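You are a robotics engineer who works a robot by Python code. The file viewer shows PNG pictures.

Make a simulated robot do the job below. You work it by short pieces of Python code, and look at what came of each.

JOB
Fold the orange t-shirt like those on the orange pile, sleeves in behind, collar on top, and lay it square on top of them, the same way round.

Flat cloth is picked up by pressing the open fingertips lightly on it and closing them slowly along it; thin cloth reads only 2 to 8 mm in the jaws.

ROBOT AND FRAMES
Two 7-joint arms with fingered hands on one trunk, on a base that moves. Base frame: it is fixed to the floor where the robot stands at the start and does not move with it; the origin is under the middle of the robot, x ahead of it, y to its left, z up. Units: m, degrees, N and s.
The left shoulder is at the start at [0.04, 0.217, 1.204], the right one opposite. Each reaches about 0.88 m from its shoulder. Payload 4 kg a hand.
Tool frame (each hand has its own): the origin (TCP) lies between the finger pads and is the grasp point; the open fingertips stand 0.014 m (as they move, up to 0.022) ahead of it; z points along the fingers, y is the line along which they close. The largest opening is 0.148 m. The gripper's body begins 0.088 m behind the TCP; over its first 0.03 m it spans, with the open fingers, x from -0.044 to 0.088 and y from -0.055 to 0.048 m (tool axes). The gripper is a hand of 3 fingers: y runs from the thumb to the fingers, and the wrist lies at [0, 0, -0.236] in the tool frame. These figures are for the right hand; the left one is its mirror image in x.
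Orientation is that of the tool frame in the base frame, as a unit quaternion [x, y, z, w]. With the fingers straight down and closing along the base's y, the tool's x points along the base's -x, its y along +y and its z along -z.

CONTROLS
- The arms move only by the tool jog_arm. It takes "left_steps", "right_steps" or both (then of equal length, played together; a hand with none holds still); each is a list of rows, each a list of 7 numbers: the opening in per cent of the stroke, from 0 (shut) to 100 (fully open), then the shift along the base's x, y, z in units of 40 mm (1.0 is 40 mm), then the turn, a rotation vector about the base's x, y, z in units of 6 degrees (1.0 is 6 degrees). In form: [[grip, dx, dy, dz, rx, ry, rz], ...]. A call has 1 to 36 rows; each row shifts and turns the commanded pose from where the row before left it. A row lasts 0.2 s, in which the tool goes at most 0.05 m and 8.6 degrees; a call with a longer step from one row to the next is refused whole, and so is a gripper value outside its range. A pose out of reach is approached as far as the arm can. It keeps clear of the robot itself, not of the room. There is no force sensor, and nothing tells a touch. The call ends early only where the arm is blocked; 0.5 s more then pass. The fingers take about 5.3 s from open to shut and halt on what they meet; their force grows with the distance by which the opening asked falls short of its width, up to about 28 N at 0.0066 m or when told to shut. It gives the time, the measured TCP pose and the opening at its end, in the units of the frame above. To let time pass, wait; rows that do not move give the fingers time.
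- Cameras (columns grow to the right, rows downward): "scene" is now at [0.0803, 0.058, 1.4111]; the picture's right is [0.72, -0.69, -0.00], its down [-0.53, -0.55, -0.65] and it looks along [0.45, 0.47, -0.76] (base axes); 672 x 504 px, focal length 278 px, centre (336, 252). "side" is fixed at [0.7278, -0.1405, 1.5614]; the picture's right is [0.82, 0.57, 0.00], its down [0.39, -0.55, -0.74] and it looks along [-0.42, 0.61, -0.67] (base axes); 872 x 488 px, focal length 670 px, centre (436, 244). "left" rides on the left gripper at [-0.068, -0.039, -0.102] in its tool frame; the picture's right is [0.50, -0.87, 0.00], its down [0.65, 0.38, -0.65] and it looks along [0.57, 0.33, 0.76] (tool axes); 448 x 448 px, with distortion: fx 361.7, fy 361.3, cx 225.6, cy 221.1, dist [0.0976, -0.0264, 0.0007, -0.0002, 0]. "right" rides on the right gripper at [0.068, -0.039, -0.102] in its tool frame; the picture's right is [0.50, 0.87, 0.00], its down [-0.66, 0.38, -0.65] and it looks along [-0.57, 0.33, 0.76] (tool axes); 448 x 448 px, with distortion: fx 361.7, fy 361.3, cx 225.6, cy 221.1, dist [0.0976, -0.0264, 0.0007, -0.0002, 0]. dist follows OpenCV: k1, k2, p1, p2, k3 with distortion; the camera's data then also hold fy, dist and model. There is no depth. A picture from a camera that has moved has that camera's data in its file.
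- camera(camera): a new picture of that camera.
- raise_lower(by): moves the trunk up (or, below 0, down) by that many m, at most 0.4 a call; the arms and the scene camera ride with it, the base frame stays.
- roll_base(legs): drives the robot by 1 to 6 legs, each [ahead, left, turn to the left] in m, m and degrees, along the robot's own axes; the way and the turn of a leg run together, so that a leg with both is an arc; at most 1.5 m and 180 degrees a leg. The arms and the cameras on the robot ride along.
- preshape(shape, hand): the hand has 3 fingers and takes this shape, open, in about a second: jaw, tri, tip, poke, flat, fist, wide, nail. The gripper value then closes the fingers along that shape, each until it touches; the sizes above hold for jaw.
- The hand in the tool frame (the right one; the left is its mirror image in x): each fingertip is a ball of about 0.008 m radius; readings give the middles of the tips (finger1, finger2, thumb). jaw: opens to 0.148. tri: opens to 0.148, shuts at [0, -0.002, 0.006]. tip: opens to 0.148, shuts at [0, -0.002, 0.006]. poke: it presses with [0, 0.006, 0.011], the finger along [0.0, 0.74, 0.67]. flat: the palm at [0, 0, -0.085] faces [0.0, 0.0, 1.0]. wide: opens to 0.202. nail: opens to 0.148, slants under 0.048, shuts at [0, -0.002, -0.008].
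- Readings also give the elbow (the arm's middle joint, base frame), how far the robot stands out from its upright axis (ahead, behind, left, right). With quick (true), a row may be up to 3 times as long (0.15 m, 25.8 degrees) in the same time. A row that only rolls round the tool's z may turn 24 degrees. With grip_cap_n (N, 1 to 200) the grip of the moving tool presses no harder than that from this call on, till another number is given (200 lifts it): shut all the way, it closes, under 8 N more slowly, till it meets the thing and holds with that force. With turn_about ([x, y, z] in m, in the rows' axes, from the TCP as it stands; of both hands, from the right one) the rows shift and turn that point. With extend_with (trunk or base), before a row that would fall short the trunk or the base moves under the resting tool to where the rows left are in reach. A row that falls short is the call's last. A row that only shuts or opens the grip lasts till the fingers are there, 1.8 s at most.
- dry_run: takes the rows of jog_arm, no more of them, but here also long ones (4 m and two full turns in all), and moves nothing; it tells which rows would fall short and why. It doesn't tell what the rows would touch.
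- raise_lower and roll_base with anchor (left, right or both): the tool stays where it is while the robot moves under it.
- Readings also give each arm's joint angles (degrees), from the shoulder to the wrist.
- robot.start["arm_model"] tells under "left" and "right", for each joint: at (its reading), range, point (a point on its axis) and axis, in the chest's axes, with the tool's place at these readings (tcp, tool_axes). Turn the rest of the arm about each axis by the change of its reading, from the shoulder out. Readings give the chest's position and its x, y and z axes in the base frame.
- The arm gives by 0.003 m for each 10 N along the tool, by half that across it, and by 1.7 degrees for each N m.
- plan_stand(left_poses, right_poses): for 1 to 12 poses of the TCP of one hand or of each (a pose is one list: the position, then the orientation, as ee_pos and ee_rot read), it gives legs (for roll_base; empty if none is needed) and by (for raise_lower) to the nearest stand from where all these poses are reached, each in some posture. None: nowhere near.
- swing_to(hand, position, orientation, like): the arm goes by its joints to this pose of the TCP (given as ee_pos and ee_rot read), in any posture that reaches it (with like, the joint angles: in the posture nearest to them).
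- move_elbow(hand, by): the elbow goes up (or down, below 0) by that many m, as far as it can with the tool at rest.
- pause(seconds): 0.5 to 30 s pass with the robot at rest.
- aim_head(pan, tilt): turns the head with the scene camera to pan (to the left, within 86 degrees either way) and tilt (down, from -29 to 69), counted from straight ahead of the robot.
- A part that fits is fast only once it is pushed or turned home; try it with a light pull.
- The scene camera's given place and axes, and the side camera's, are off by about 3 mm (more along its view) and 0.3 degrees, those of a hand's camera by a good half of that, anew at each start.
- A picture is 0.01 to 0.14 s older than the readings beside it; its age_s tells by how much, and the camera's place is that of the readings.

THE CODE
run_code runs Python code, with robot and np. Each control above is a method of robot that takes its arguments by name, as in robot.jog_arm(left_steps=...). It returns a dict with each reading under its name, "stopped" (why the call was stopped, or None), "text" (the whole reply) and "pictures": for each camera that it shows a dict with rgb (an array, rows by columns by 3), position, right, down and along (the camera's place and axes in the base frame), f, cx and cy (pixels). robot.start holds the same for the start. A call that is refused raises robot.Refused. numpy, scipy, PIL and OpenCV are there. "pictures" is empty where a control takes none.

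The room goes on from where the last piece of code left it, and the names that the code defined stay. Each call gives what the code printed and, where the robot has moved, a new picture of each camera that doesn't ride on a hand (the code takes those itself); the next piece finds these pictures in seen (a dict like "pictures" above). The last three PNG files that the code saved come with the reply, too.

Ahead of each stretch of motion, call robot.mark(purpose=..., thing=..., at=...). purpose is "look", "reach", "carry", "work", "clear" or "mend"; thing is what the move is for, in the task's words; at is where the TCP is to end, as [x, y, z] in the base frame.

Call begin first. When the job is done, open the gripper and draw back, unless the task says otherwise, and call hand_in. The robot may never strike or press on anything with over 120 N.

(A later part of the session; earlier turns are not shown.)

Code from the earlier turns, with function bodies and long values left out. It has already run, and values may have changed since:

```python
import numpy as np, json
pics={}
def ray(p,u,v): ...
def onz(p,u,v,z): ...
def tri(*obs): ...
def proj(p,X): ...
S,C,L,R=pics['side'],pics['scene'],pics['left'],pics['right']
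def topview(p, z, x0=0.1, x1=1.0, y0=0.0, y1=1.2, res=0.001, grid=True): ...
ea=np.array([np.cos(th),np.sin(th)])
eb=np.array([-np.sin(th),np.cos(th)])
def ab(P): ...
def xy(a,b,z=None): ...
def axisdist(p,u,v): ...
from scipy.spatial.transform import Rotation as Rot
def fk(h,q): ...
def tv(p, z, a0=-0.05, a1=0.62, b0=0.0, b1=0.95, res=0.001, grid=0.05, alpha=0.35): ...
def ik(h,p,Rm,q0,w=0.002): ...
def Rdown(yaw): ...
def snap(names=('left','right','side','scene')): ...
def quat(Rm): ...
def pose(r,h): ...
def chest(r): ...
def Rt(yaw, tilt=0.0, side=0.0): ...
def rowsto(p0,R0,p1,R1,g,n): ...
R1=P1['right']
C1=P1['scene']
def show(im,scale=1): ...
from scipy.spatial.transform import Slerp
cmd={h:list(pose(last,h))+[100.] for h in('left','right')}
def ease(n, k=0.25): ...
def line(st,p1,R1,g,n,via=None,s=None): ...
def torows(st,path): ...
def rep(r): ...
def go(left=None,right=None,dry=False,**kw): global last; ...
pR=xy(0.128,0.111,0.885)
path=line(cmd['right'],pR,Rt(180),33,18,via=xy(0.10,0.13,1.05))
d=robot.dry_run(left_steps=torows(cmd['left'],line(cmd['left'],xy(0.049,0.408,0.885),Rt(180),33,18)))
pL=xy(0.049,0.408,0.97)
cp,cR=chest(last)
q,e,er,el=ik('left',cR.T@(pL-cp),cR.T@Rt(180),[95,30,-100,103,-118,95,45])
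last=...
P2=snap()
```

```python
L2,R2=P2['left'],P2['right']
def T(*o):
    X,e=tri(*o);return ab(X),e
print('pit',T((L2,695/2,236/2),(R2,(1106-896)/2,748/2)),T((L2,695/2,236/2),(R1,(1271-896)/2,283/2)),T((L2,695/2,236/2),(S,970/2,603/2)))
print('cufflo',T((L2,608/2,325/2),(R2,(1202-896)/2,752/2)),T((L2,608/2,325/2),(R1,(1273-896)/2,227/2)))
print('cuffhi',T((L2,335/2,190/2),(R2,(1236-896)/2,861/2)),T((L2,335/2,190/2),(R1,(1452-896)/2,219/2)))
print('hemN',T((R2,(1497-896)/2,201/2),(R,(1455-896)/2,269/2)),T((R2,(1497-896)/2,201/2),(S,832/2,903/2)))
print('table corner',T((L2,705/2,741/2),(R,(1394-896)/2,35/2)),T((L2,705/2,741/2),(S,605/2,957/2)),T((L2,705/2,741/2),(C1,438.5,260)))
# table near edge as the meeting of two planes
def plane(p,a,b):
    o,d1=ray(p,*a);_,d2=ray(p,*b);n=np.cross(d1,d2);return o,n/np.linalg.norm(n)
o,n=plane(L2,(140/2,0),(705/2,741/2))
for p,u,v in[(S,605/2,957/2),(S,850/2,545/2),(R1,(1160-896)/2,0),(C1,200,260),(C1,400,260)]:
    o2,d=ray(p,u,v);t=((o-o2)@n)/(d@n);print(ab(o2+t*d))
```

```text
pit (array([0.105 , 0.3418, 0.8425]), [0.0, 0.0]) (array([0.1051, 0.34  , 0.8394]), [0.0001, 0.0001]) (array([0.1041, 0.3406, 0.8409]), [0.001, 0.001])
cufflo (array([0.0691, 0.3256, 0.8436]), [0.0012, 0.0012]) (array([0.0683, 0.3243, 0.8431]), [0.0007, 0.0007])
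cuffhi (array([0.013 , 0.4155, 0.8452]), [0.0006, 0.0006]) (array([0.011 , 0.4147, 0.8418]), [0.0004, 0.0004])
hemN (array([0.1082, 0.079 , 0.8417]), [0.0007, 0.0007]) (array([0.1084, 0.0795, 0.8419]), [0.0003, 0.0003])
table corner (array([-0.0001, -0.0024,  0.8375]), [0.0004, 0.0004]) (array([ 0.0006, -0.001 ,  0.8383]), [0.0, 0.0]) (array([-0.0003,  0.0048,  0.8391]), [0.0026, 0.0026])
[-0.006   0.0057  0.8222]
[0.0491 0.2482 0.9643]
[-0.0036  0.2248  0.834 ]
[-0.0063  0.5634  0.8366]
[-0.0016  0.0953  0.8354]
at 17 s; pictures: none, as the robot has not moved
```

```python
ZT=0.837
gL=(0.050,0.406);gR=(0.129,0.112)
pl=line(cmd['left'],xy(*gL,0.8515),Rt(180),33,21,s=1-(1-ease(21))**1.3)
pr=[[cmd['right'][0],cmd['right'][1],33]]*11+line(cmd['right'],xy(*gR,0.8510),Rt(180),33,10)
robot.mark(purpose='reach',thing="t-shirt's near sleeve and hem corner",at=xy(*gL,0.8515).tolist())
r=go(pl,pr)
P3=snap(('left','right'));show(np.hstack([P3['left']['rgb'],P3['right']['rgb']]),2)
```

```text
t 21.9 stopped None robot [-0.4239  0.2378] 12.9 chest z 1.2059
left ab [0.0503 0.4052 0.8561] err [ 0.274  -0.8442  4.6   ] rot err 0.3 w 0.0496 q [84.4, 34.9, -103.1, 103.3, -125.1, 89.4, 43.3] elb [-0.0762  0.6454  1.169 ]
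   tips [[-0.0282, 0.0152, 0.0066], [0.0278, 0.0158, 0.0052], [-0.0001, -0.0329, 0.0056]] z [0.8494, 0.8509, 0.8506]
right ab [0.1277 0.1103 0.856 ] err [-1.3454 -1.7398  5.    ] rot err 0.2 w 0.0488 q [85.4, 25.0, -103.7, 81.9, -117.9, 88.0, 32.4] elb [-0.0415 -0.1004  1.172 ]
   tips [[0.0276, 0.0164, 0.0059], [-0.0282, 0.0158, 0.0057], [-0.0011, -0.0322, 0.0059]] z [0.8501, 0.8504, 0.85]
at 22 s; pictures: scene, side, v006.png
```

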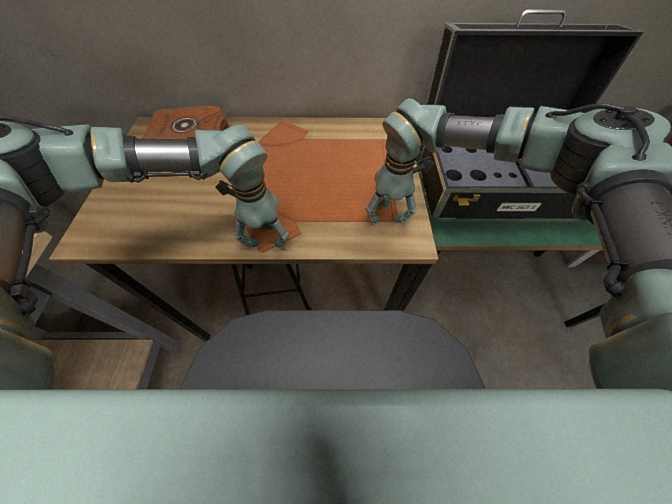

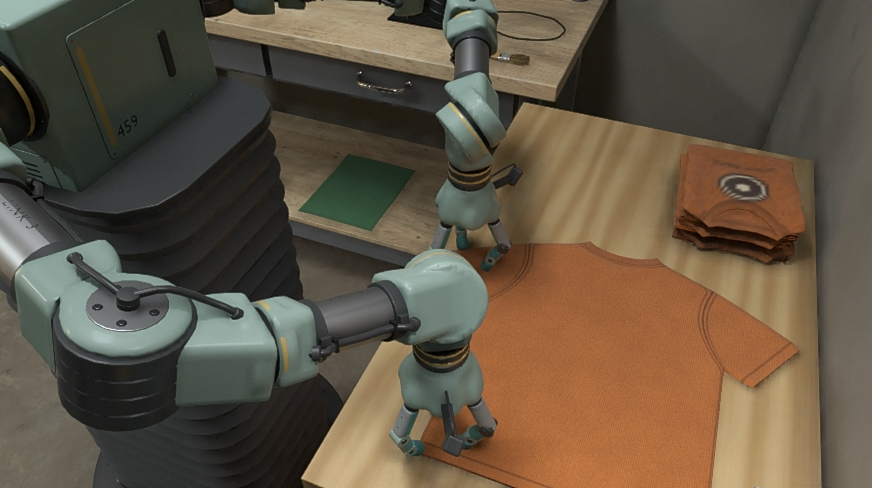

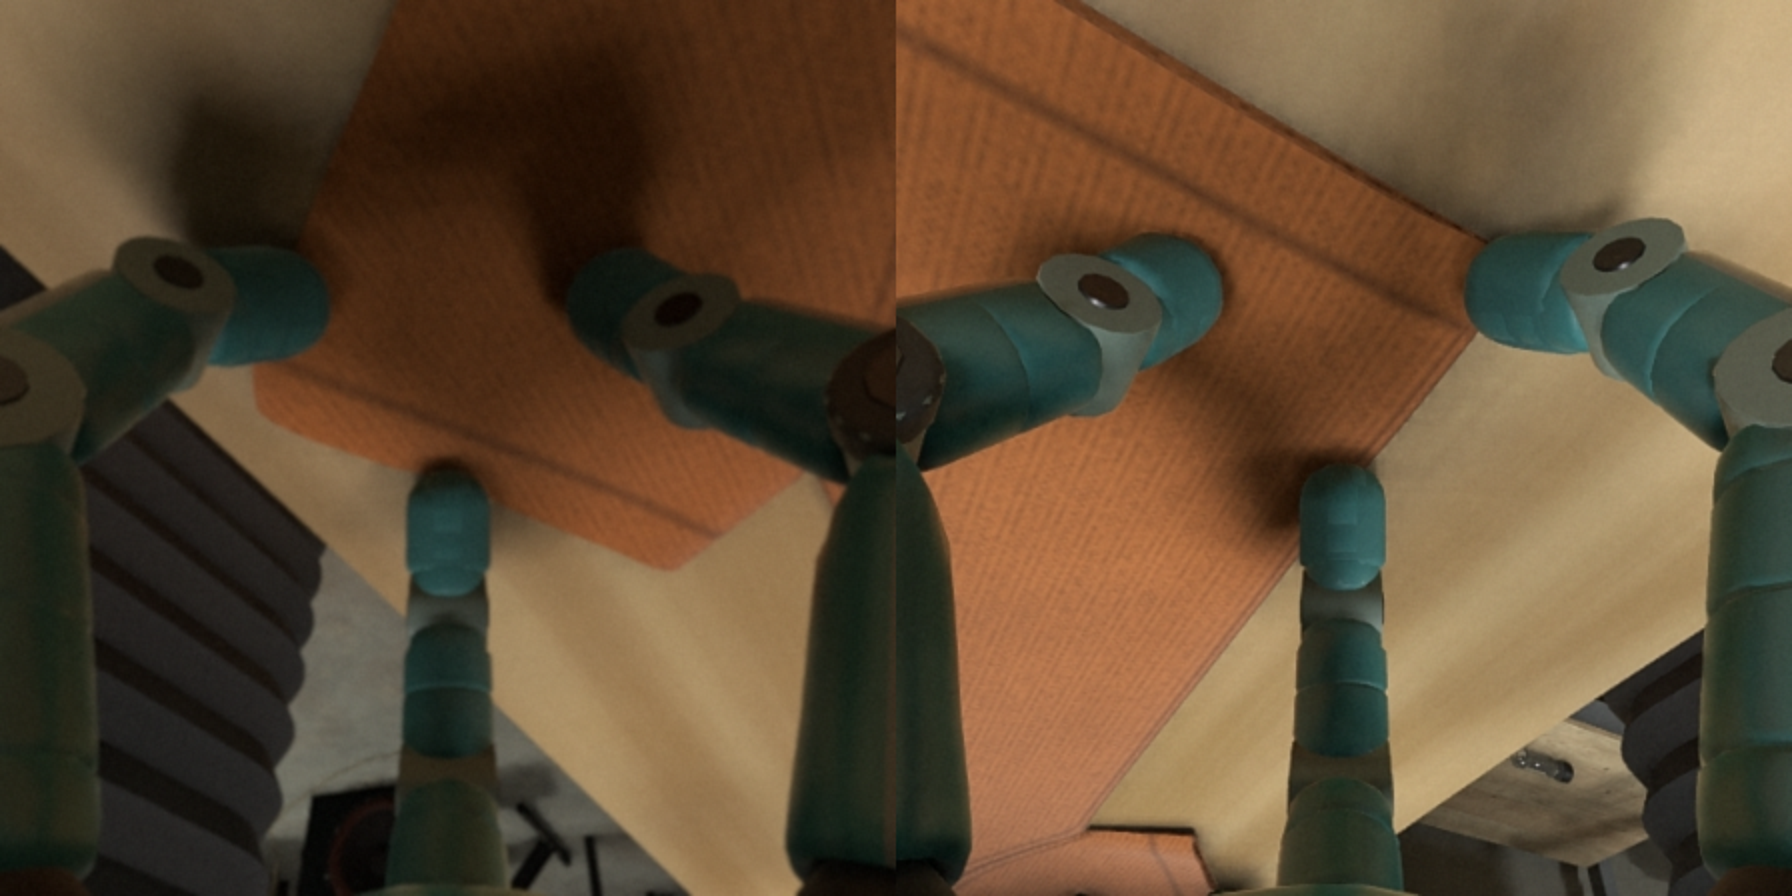

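```python
print(r['text'])
rr=robot.camera(camera='side');print(rr['text'])
for h in('left','right'):
    p,Rm=pose(r,h);print(h,P3[h]['position'],p+Rm@np.array([-0.068 if h=='left' else 0.068,-0.039,-0.102]))
    p,Rm=pose(robot.start,h);print('  start',pics[h]['position'],p+Rm@np.array([-0.068 if h=='left' else 0.068,-0.039,-0.102]))
print('hem stitch',T((R2,(1450-896)/2,258/2),(P3['right'],(1468-896)/2,331/2)))
print('cufflo',T((L2,608/2,325/2),(P3['left'],668/2,571/2)))
show(rr['pictures']['side']['rgb'][370:488,370:520],8)
show(np.hstack([tv(P3['left'],0.841,-0.03,0.2,0.28,0.52,res=0.0004,grid=0.02),tv(P3['right'],0.841,0.03,0.26,0.02,0.26,res=0.0004,grid=0.02)]))
```

```text
time_s: 21.9
left_ee_pos: [0.3381, 0.4985, 0.8561]
left_ee_rot: [0.779, -0.627, 0.002, -0.001]
left_gripper_width: 0.0496
left_shape: jaw
left_fingertips: [[-0.0282, 0.0152, 0.0066], [0.0278, 0.0158, 0.0052], [-0.0001, -0.0329, 0.0056]]
left_joint angles: [84.4, 34.9, -103.1, 103.3, -125.1, 89.4, 43.3]
left_elbow: [0.163, 0.706, 1.169]
right_ee_pos: [0.477, 0.2271, 0.856]
right_ee_rot: [0.779, -0.627, -0.001, 0.001]
right_gripper_width: 0.0488
right_shape: jaw
right_fingertips: [[0.0276, 0.0164, 0.0059], [-0.0282, 0.0158, 0.0057], [-0.0011, -0.0322, 0.0059]]
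right_joint angles: [85.4, 25.0, -103.7, 81.9, -117.9, 88.0, 32.4]
right_elbow: [0.357, -0.015, 1.172]
left joints allow a turn about the tool's z of: [220.0, -160.0]
right joints allow a turn about the tool's z of: [160.0, -200.0]
trunk travel left (down, up): [-0.375, 0.131]
robot x, y, heading: [-0.0891, 0.2332, 12.9]
stands out: [0.62, 0.28, 0.47, 0.42]
chest position: [-0.0881, 0.2369, 1.2059]
chest axes: [[0.9748, 0.2231, -0.0034], [-0.2231, 0.9748, 0.0], [0.0033, 0.0008, 1.0]]
head pan, tilt: [-0.1, 57.9]
taken
left [0.3621 0.5735 0.9565] [0.3612 0.5734 0.9581]
  start [0.4537 0.4557 1.1712] [0.4532 0.4552 1.1727]
right [0.5293 0.17   0.9588] [0.5299 0.169  0.9579]
  start [0.3101 0.0236 1.2634] [0.3102 0.0234 1.2626]
hem stitch (array([0.109 , 0.0956, 0.8405]), [0.0006, 0.0006])
cufflo (array([0.0667, 0.3243, 0.842 ]), [0.001, 0.001])
at 22 s; pictures: v007.png, v008.png
```

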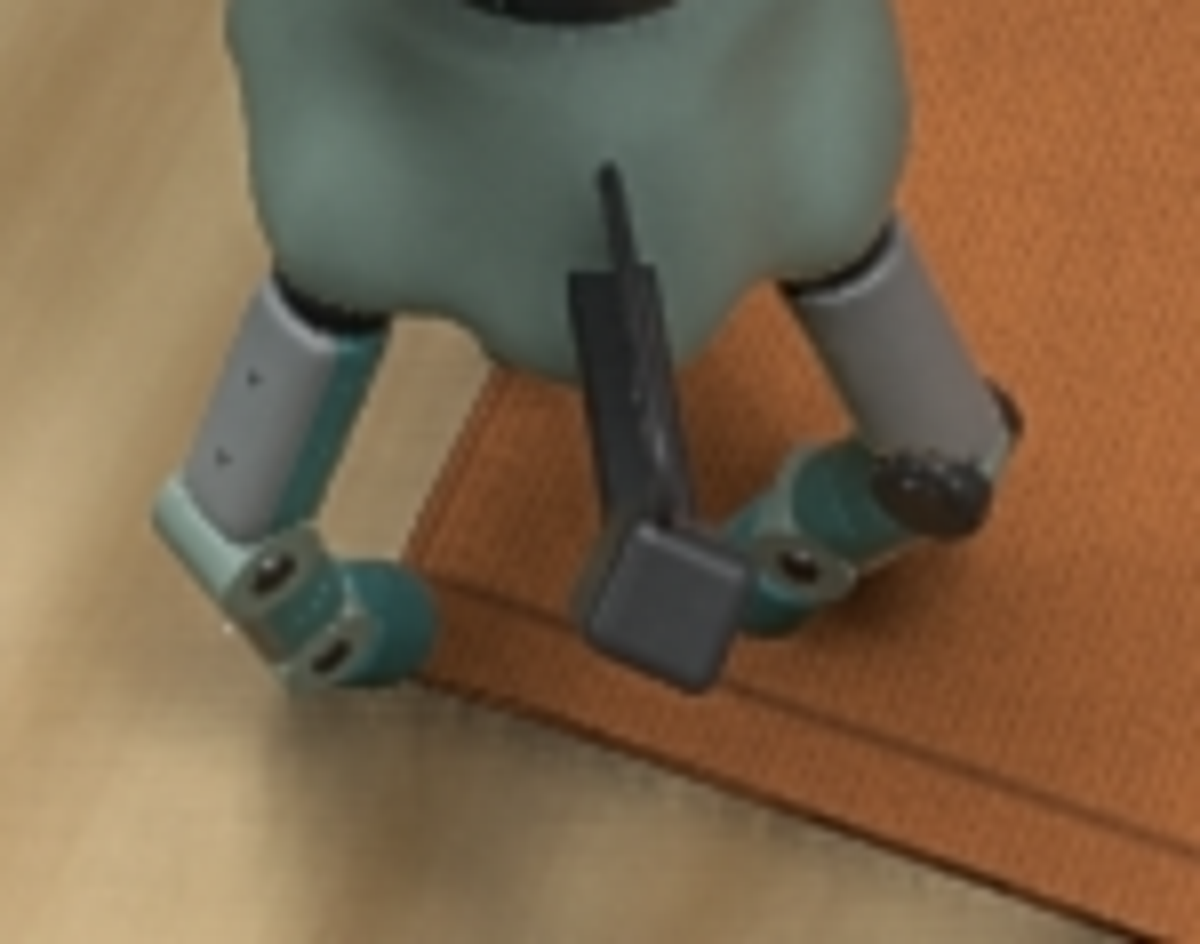

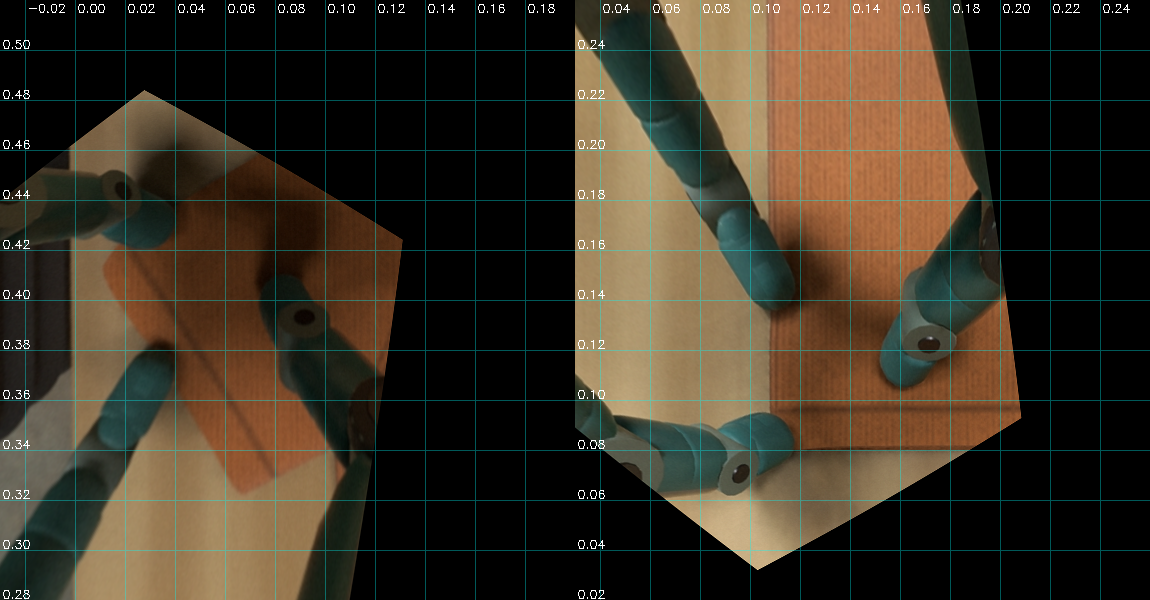

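```python
S3=rr['pictures']['side'];R3=P3['right'];p,Rm=pose(last,'right')
for n,o in [('f1 distal',((R3,(1617-896)/2,255/2),(S3,370+330/8,370+657/8))),('f1 mid',((R3,(1795-896)/2,362/2),(S3,370+268/8,370+575/8))),('th distal',((R3,(1104-896)/2,291/2),(S3,370+797/8,370+565/8))),('f1 tip',((R3,(1522-896)/2,290/2),(S3,370+383/8,370+620/8)))]:
    X,e=tri(*o);print(n,ab(X),e,Rm.T@(X-p))
# the side disc lies in a plane beside the finger's own plane: cut the hand camera's rays with it
def tool_on_plane(cam,u,v,nrm,off):
    o,d=ray(cam,u,v);o=Rm.T@(o-p);d=Rm.T@d;t=(off-o@nrm)/(d@nrm);return o+t*d
for off in(0.008,0.01,0.012):
    print(off,'thumb distal',tool_on_plane(R3,(1104-896)/2,291/2,np.array([1,0,0.]),off),'f1 distal',tool_on_plane(R3,(1617-896)/2,255/2,np.array([0.5,-0.866,0.]),off),'f1 mid',tool_on_plane(R3,(1795-896)/2,362/2,np.array([0.5,-0.866,0.]),off))
print(proj(R3,[p+Rm@np.array(t) for t in last['right_fingertips']])*2+[896,0])
sc=seen['scene'];show(sc['rgb'][170:260,220:440],8)
```

```text
f1 distal [0.1091 0.0658 0.8622] [0.0001, 0.0001] [ 0.0445  0.0185 -0.0062]
f1 mid [0.1041 0.0579 0.8942] [0.0007, 0.0007] [ 0.0524  0.0236 -0.0381]
th distal [0.1698 0.0942 0.8822] [0.0002, 0.0002] [ 0.016  -0.0421 -0.0263]
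f1 tip [0.1104 0.0813 0.8489] [0.0, 0.0] [0.029  0.0172 0.0071]
0.008 thumb distal [ 0.008  -0.0425 -0.0147] f1 distal [ 0.0451  0.0168 -0.0091] f1 mid [ 0.0525  0.0211 -0.0414]
0.01 thumb distal [ 0.01   -0.0424 -0.0177] f1 distal [ 0.0459  0.0149 -0.0123] f1 mid [ 0.053   0.019  -0.0435]
0.012 thumb distal [ 0.012  -0.0423 -0.0207] f1 distal [ 0.0466  0.0131 -0.0155] f1 mid [ 0.0535  0.017  -0.0456]
[[1514.1783  297.7825]
 [1345.505   499.5457]
 [1178.9548  300.4473]]
at 22 s; pictures: v009.png
```

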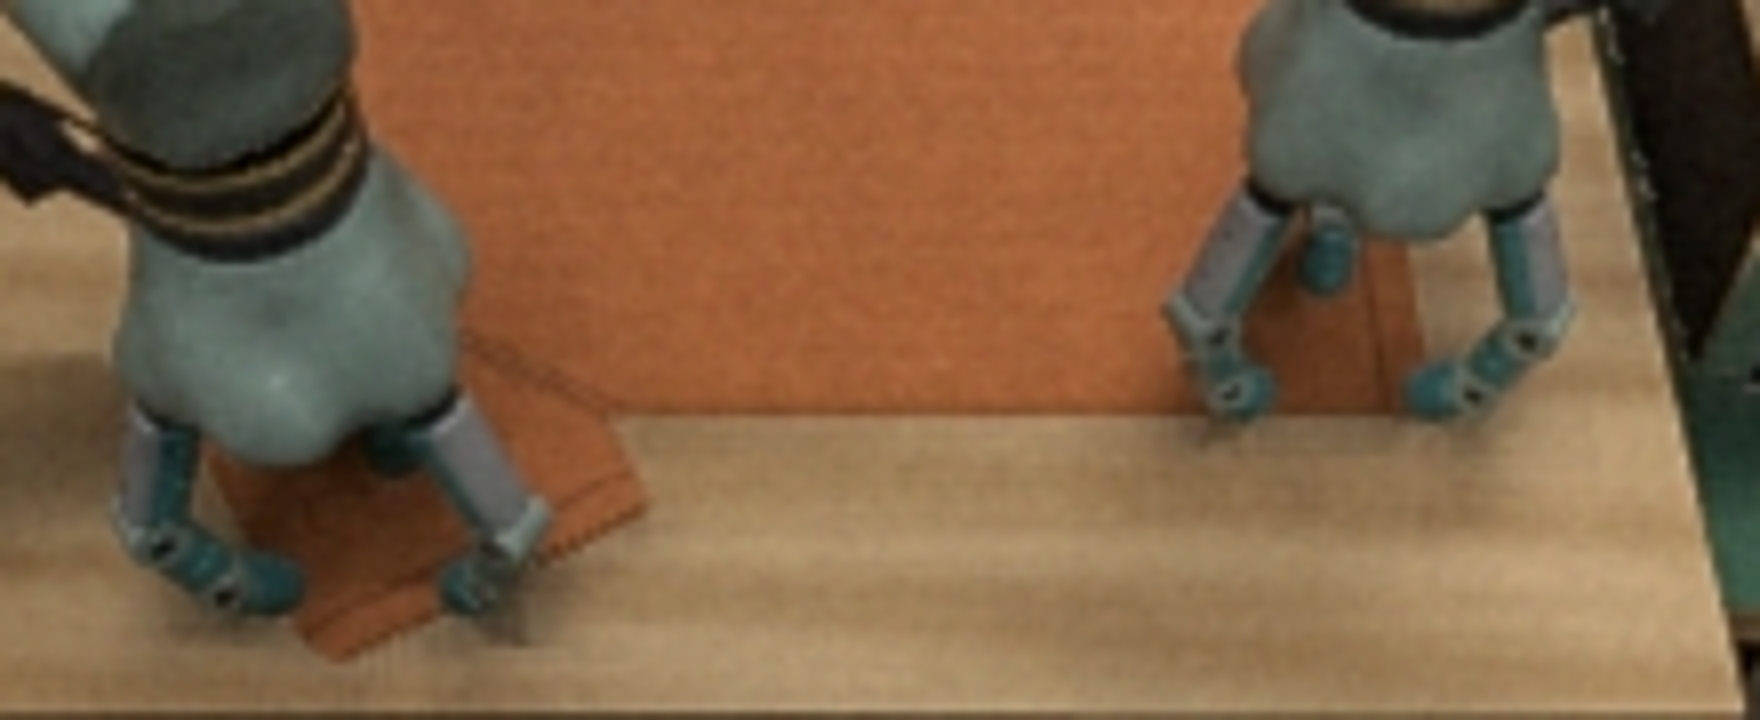

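```python
def closing(h,dz,g0,n=10,shift=(0,0),g1=0):
    p,Rm,_=cmd[h];out=[]
    for i in range(n):
        t=(i+1)/n
        out.append([p+np.array([0,0,dz*min(1,(i+1)/2)])+t*np.r_[shift[0]*ea+shift[1]*eb,0],Rm,g0+(g1-g0)*t])
    out.append([out[-1][0],Rm,g1])
    return out
robot.mark(purpose='reach',thing="pinch the t-shirt's near sleeve and hem corner",at=xy(*gL,0.855).tolist())
r=go(closing('left',0.0025,33),closing('right',0.0025,33))
P4=snap(('left','right'));show(np.hstack([P4['left']['rgb'],P4['right']['rgb']]),2)
```

```text
t 25.3 stopped None robot [-0.4239  0.2378] 12.9 chest z 1.2058
left ab [0.0498 0.4059 0.8542] err [-0.1831 -0.1294  0.2   ] rot err 0.2 w 0.0208 q [84.4, 34.9, -103.3, 103.5, -125.3, 89.5, 43.4] elb [-0.0762  0.6454  1.169 ]
   tips [[-0.0082, 0.0015, 0.0017], [0.0094, 0.0035, 0.001], [0.0003, -0.0119, 0.0012]] z [0.8525, 0.8532, 0.853]
right ab [0.128  0.1105 0.855 ] err [-0.9879 -1.5113  1.5   ] rot err 0.4 w 0.0192 q [85.4, 25.1, -103.7, 82.0, -117.8, 88.1, 32.3] elb [-0.0415 -0.1004  1.172 ]
   tips [[0.0065, 0.0042, 0.0008], [-0.0064, 0.0034, 0.0003], [-0.0006, -0.0098, 0.0025]] z [0.8542, 0.8547, 0.8524]
at 25 s; pictures: scene, side, v010.png
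```

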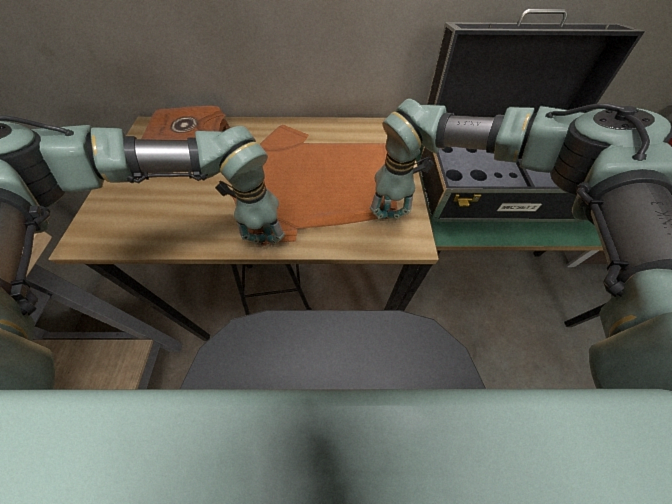

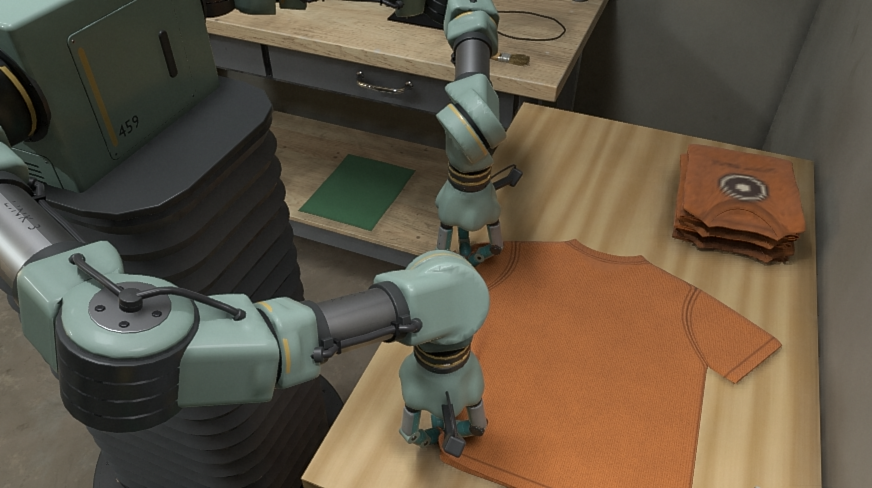

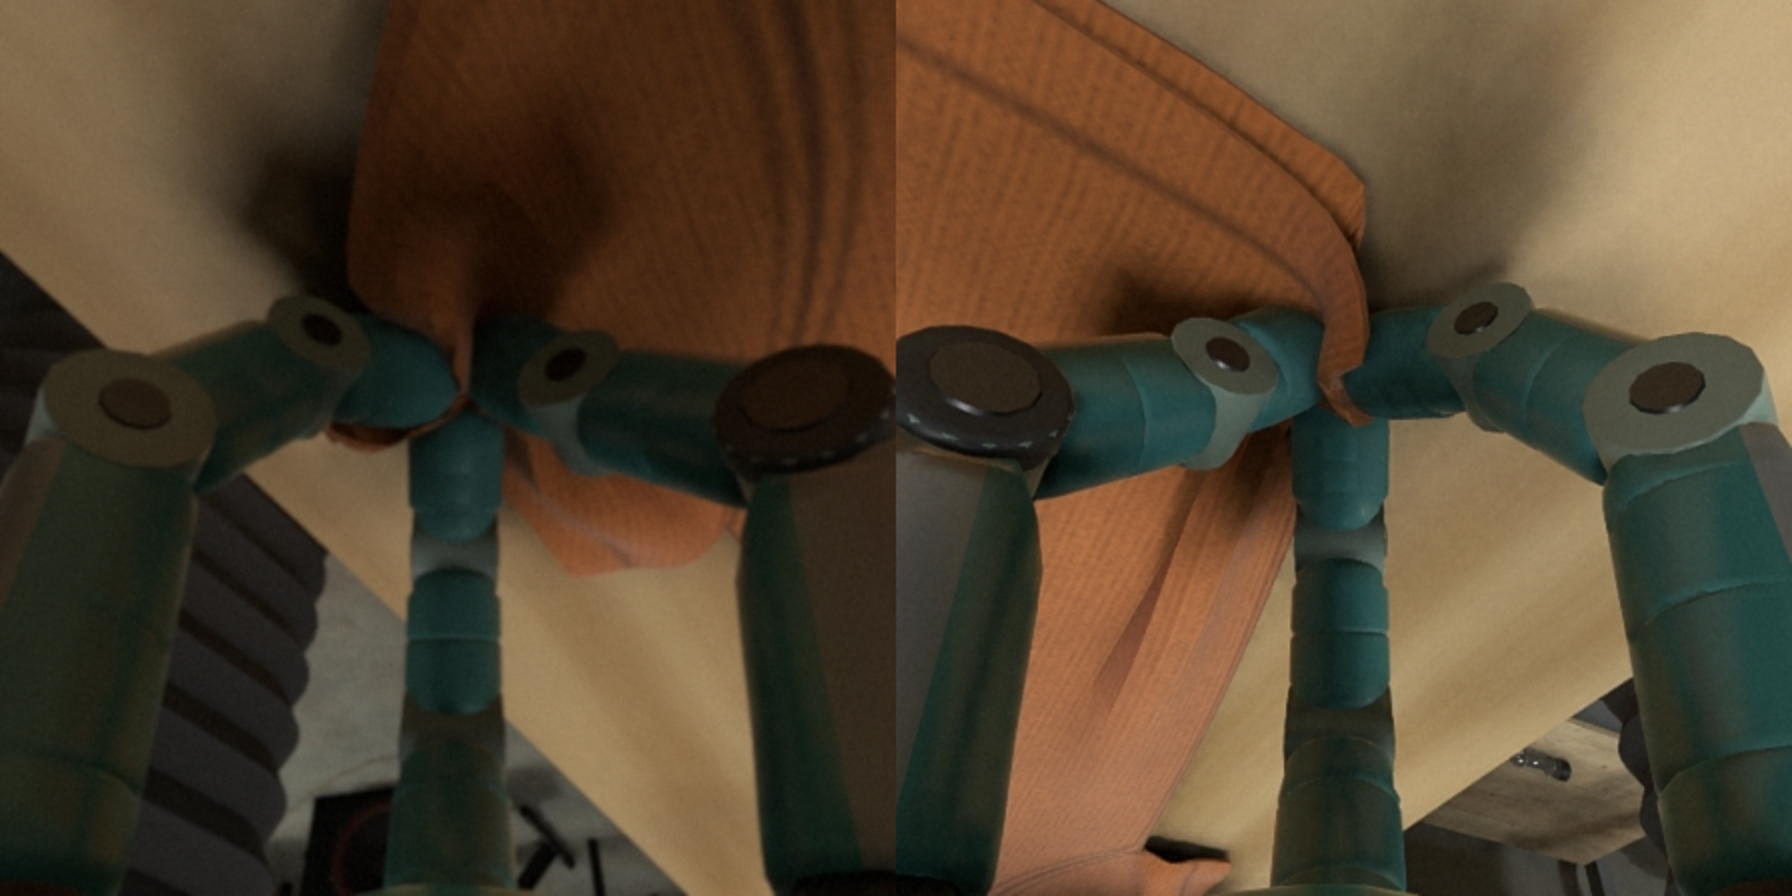

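```python
S4=seen['side'];C4=seen['scene']
show(np.hstack([tv(S4,0.841,-0.05,0.56,0.03,0.58,res=0.0007),tv(C4,0.841,-0.05,0.56,0.03,0.58,res=0.0007)]))
show(np.hstack([tv(P4['left'],0.841,-0.03,0.2,0.28,0.52,res=0.0004,grid=0.02),tv(P4['right'],0.841,0.03,0.26,0.02,0.26,res=0.0004,grid=0.02)]))
```

```text
at 25 s; pictures: v011.png, v012.png
```

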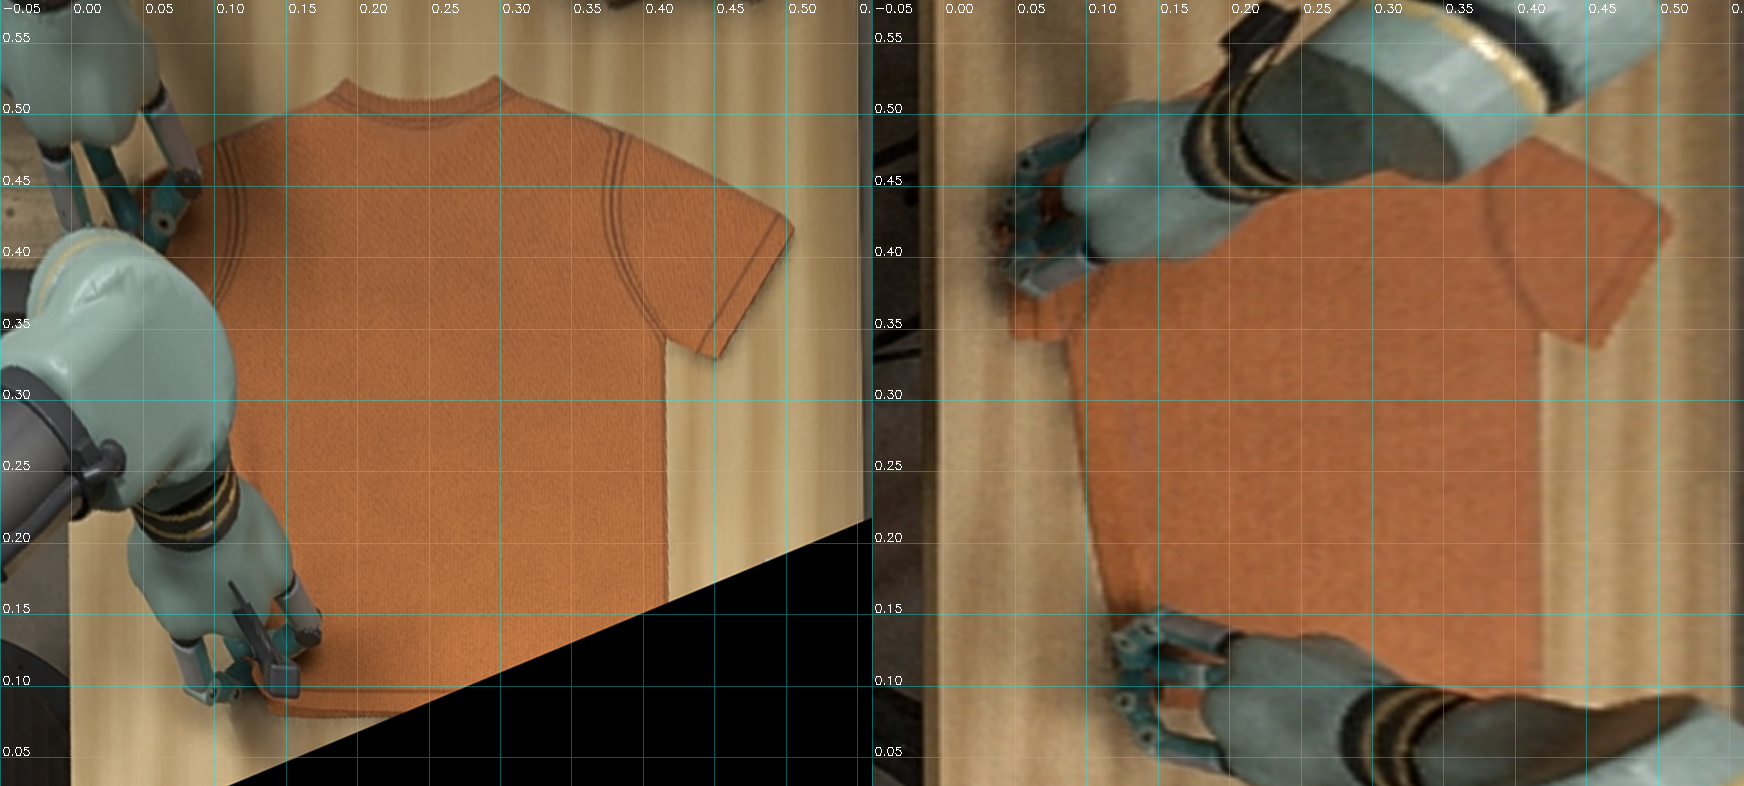

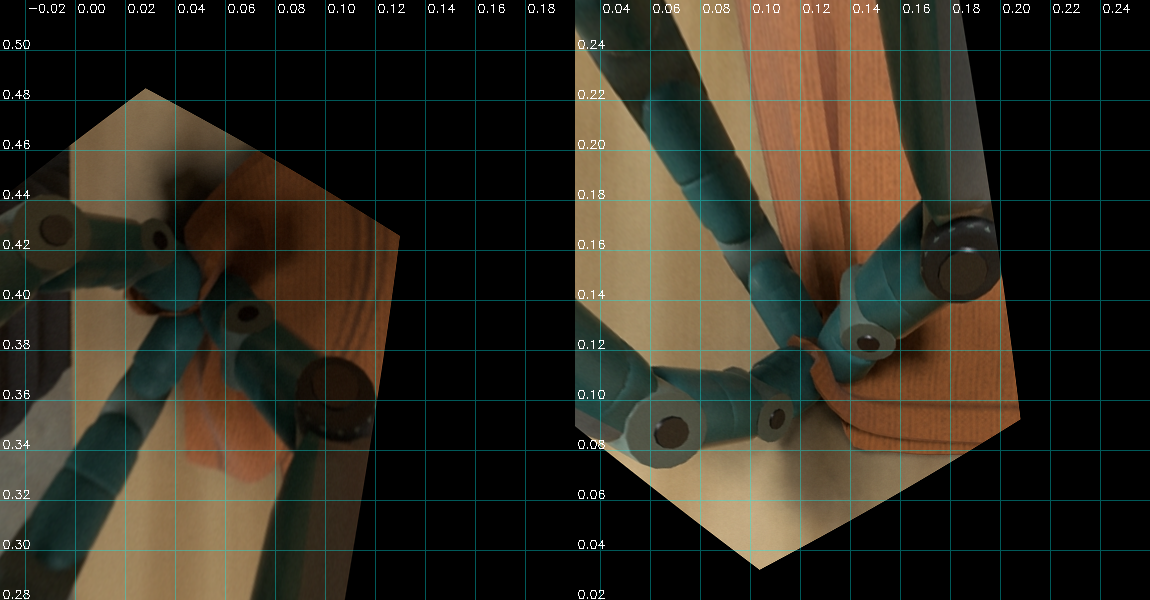

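```python
def resample(keys,n,k=0.2):
    # keys: dense list of (left abz, right abz, extra...) -> n rows, evenly by the longer hand's way
    K=np.array(keys);d=np.maximum(np.linalg.norm(np.diff(K[:,0:3],axis=0),axis=1),np.linalg.norm(np.diff(K[:,3:6],axis=0),axis=1))+1e-9
    s=np.r_[0,np.cumsum(d)];t=ease(n,k)*s[-1]
    return np.stack([np.interp(t,s,K[:,j]) for j in range(K.shape[1])],1)
l0=ab(cmd['left'][0]);r0=ab(cmd['right'][0]);keys=[]
for t in np.linspace(0,1,30):
    dz=0.010*min(1,t*3)
    keys.append([l0[0]-0.10*t,l0[1],l0[2]+dz*1.3,r0[0]-0.10*t,r0[1],r0[2]+dz*0.6,0,0])
lA=np.array(keys[-1][:3]);rA=np.array(keys[-1][3:6])
fL,fR=0.058,0.063
for ph in np.linspace(0,np.pi/2,30)[1:]:
    keys.append([fL+(lA[0]-fL)*np.cos(ph),lA[1],lA[2]+(0.945-lA[2])*np.sin(ph),fR+0.002*np.sin(ph)+(rA[0]-fR)*np.cos(ph),rA[1],rA[2]+(0.884-rA[2])*np.sin(ph),0,0])
K=resample(keys,22)
pl=[[xy(*k[0:3]),Rt(180),0] for k in K];pr=[[xy(*k[3:6]),Rt(180),0] for k in K]
d=go(pl,pr,dry=True)
if 'every row is in reach' in d['text'] and 'short' not in d['text']:
    robot.mark(purpose='work',thing="fold the t-shirt's near side and sleeve in",at=xy(0.16,0.406,0.865).tolist())
    r=go(pl,pr)
    P5=snap();show(np.hstack([P5['left']['rgb'],P5['right']['rgb']]),2)
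    show(np.hstack([tv(P5['side'],0.841,-0.05,0.56,0.03,0.58,res=0.0007),tv(P5['scene'],0.841,-0.05,0.56,0.03,0.58,res=0.0007)]))
```

```text
left_steps 22 max step 0.01324082607111609 4.527960808069088e-15
right_steps 22 max step 0.013240826071116079 6.380526715255933e-15
every row is in reach
left fingertips at the last pose, as now bent (base frame): [[0.341, 0.508, 0.944], [0.345, 0.492, 0.944], [0.356, 0.503, 0.942]]
right fingertips at the last pose, as now bent (base frame): [[0.412, 0.206, 0.884], [0.409, 0.219, 0.884], [0.424, 0.216, 0.883]]
t 34.4 stopped None robot [-0.4239  0.2378] 12.9 chest z 1.2045
left ab [0.0576 0.406  0.9451] err [-0.3739 -0.0034  0.1   ] rot err 0.1 w 0.0196 q [94.9, 35.7, -101.1, 105.1, -118.1, 97.3, 38.8] elb [-0.0763  0.6495  1.226 ]
   tips [[-0.0077, 0.0031, 0.0009], [0.0094, 0.0035, 0.001], [-0.0003, -0.011, 0.0027]] z [0.9442, 0.9441, 0.9424]
right ab [0.064  0.1099 0.8851] err [-1.003  -2.0782  1.1   ] rot err 0.4 w 0.0192 q [88.6, 31.1, -103.2, 101.1, -121.0, 91.5, 43.9] elb [-0.0553 -0.1353  1.191 ]
   tips [[0.0065, 0.0042, 0.0008], [-0.0064, 0.0034, 0.0003], [-0.0006, -0.0094, 0.0018]] z [0.8843, 0.8848, 0.8832]
at 34 s; pictures: scene, side, v013.png, v014.png
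```

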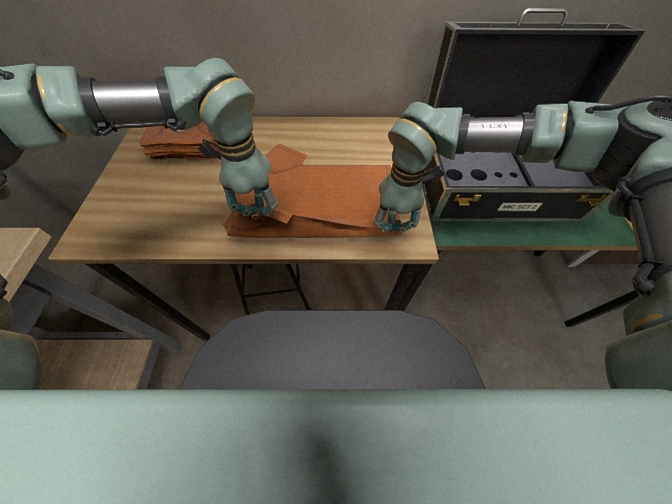

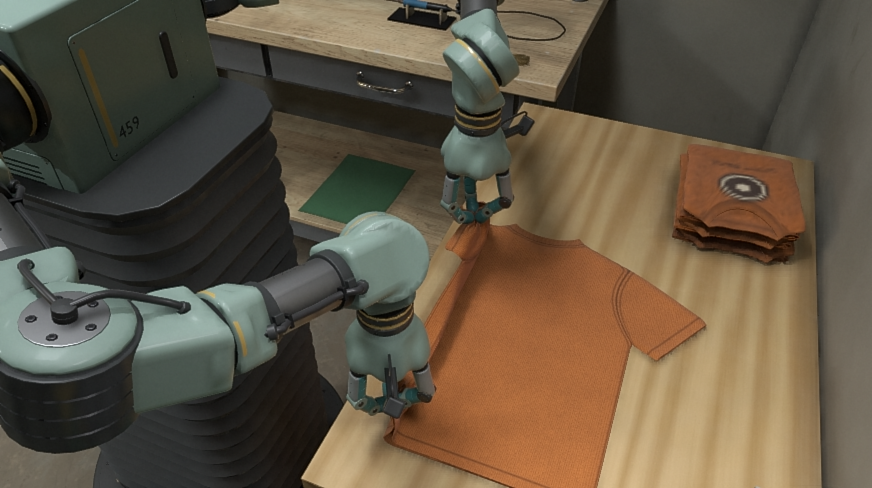

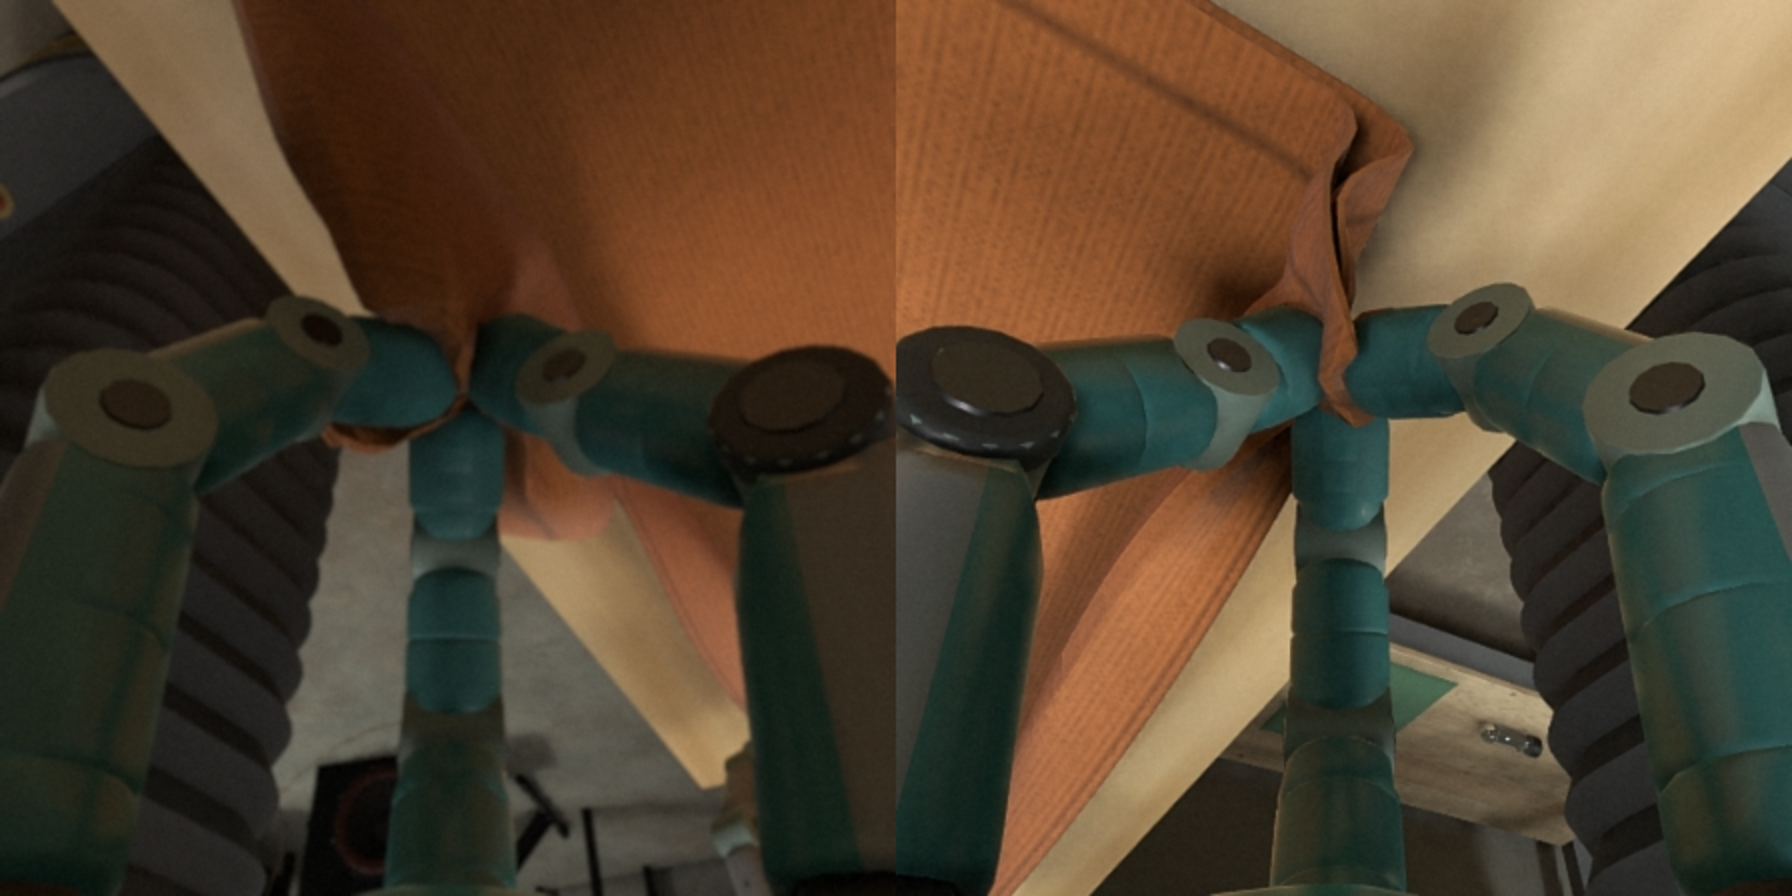

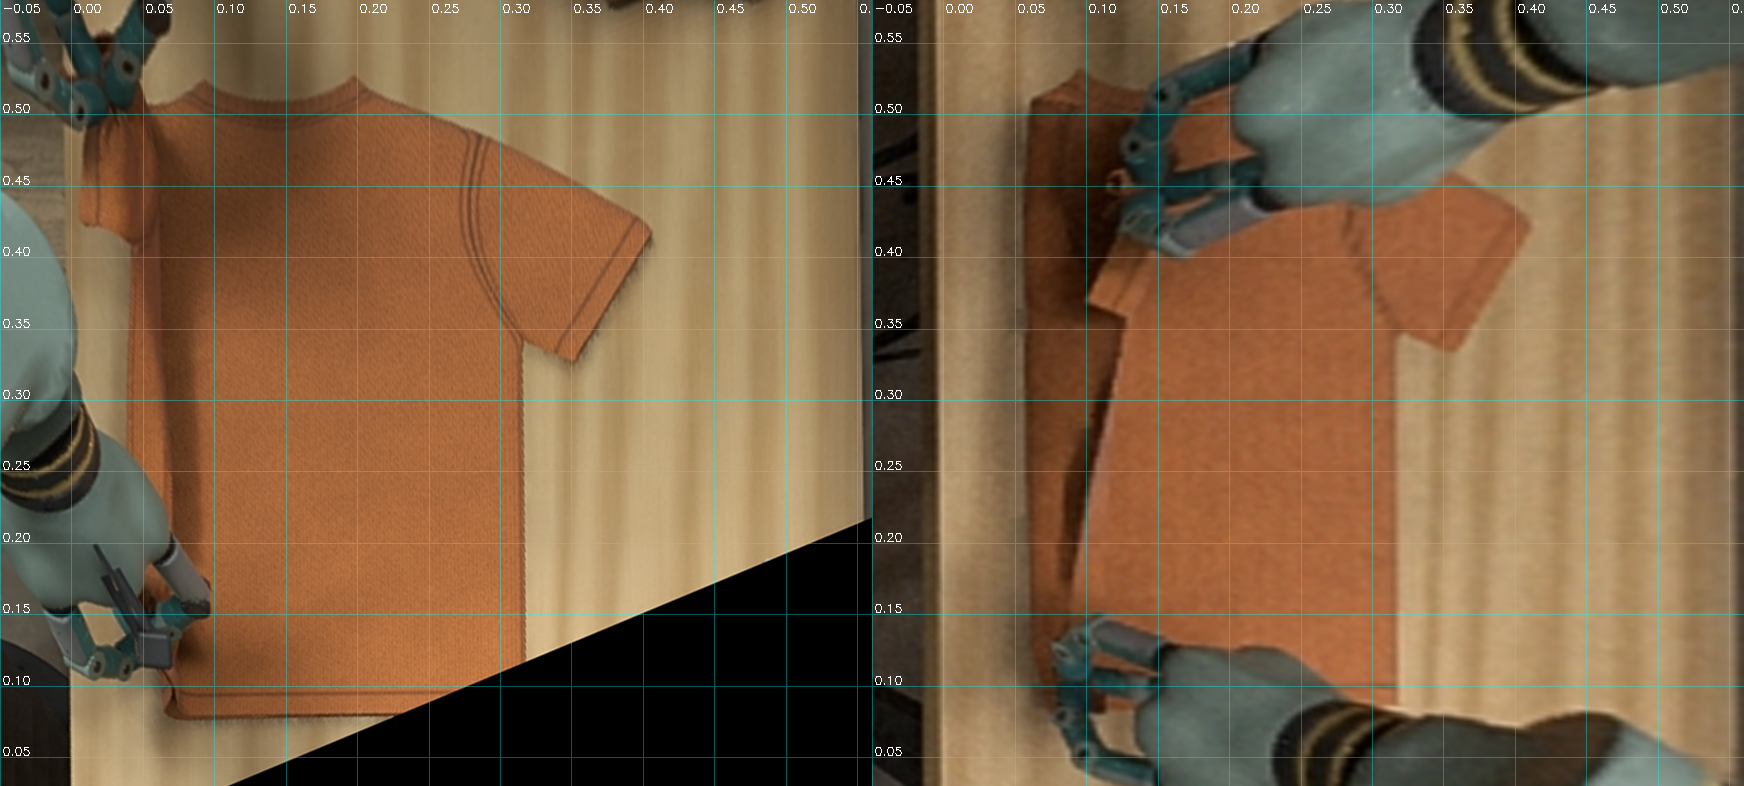

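```python
l0=ab(cmd['left'][0]);r0=ab(cmd['right'][0]);keys=[]
lE=np.array([0.160,0.406,0.868]);rE=np.array([0.097,0.111,0.866])
for t in np.linspace(0,1,30):
    u=0.7*np.sin(t*np.pi/2)+0.3*t;w=0.7*(1-np.cos(t*np.pi/2))+0.3*t
    keys.append([l0[0]+(lE[0]-l0[0])*u,lE[1],l0[2]+(lE[2]-l0[2])*w,r0[0]+(rE[0]-r0[0])*u,r0[1]+(rE[1]-r0[1])*u,r0[2]+(rE[2]-r0[2])*w,-10*t,-20*t])
K=resample(keys,11)
pl=[[xy(*k[0:3]),Rt(180,k[6]),0] for k in K];pr=[[xy(*k[3:6]),Rt(180,k[7]),0] for k in K]
d=go(pl,pr,dry=True)
def ok(d): return 'short' not in d['text']
def views(P,z=0.845,a0=-0.03,a1=0.45,b0=0.03,b1=0.58,res=0.0006):
    show(np.hstack([P['left']['rgb'],P['right']['rgb']]),2)
    show(np.hstack([tv(P['side'],z,a0,a1,b0,b1,res=res),tv(P['scene'],z,a0,a1,b0,b1,res=res)]))
if ok(d):
    r=go(pl,pr);P6=snap();views(P6)
```

```text
left_steps 11 max step 0.014271307207326389 1.1622797993443021
right_steps 11 max step 0.004383257554437549 2.3245595986886105
every row is in reach
left fingertips at the last pose, as now bent (base frame): [[0.44, 0.53, 0.868], [0.444, 0.514, 0.868], [0.455, 0.525, 0.863]]
right fingertips at the last pose, as now bent (base frame): [[0.444, 0.212, 0.868], [0.441, 0.225, 0.868], [0.454, 0.221, 0.862]]
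t 37.1 stopped None robot [-0.4239  0.2378] 12.9 chest z 1.2045
left ab [0.1604 0.4055 0.8684] err [ 0.4199 -0.4882  0.4   ] rot err 0.2 w 0.0196 q [86.5, 18.5, -105.0, 57.7, -108.2, 98.6, 6.9] elb [-0.0349  0.5493  1.176 ]
   tips [[-0.0077, 0.0031, 0.0009], [0.0094, 0.0035, 0.001], [-0.0003, -0.011, 0.0027]] z [0.868, 0.868, 0.8639]
right ab [0.096  0.1096 0.868 ] err [-1.0159 -1.3534  2.    ] rot err 0.5 w 0.0184 q [86.5, 19.4, -106.6, 66.3, -103.7, 104.0, 11.7] elb [-0.0309 -0.0658  1.175 ]
   tips [[0.0065, 0.0042, 0.0008], [-0.0064, 0.0034, 0.0003], [-0.0006, -0.0094, 0.0018]] z [0.8687, 0.8689, 0.8631]
at 37 s; pictures: scene, side, v015.png, v016.png
```

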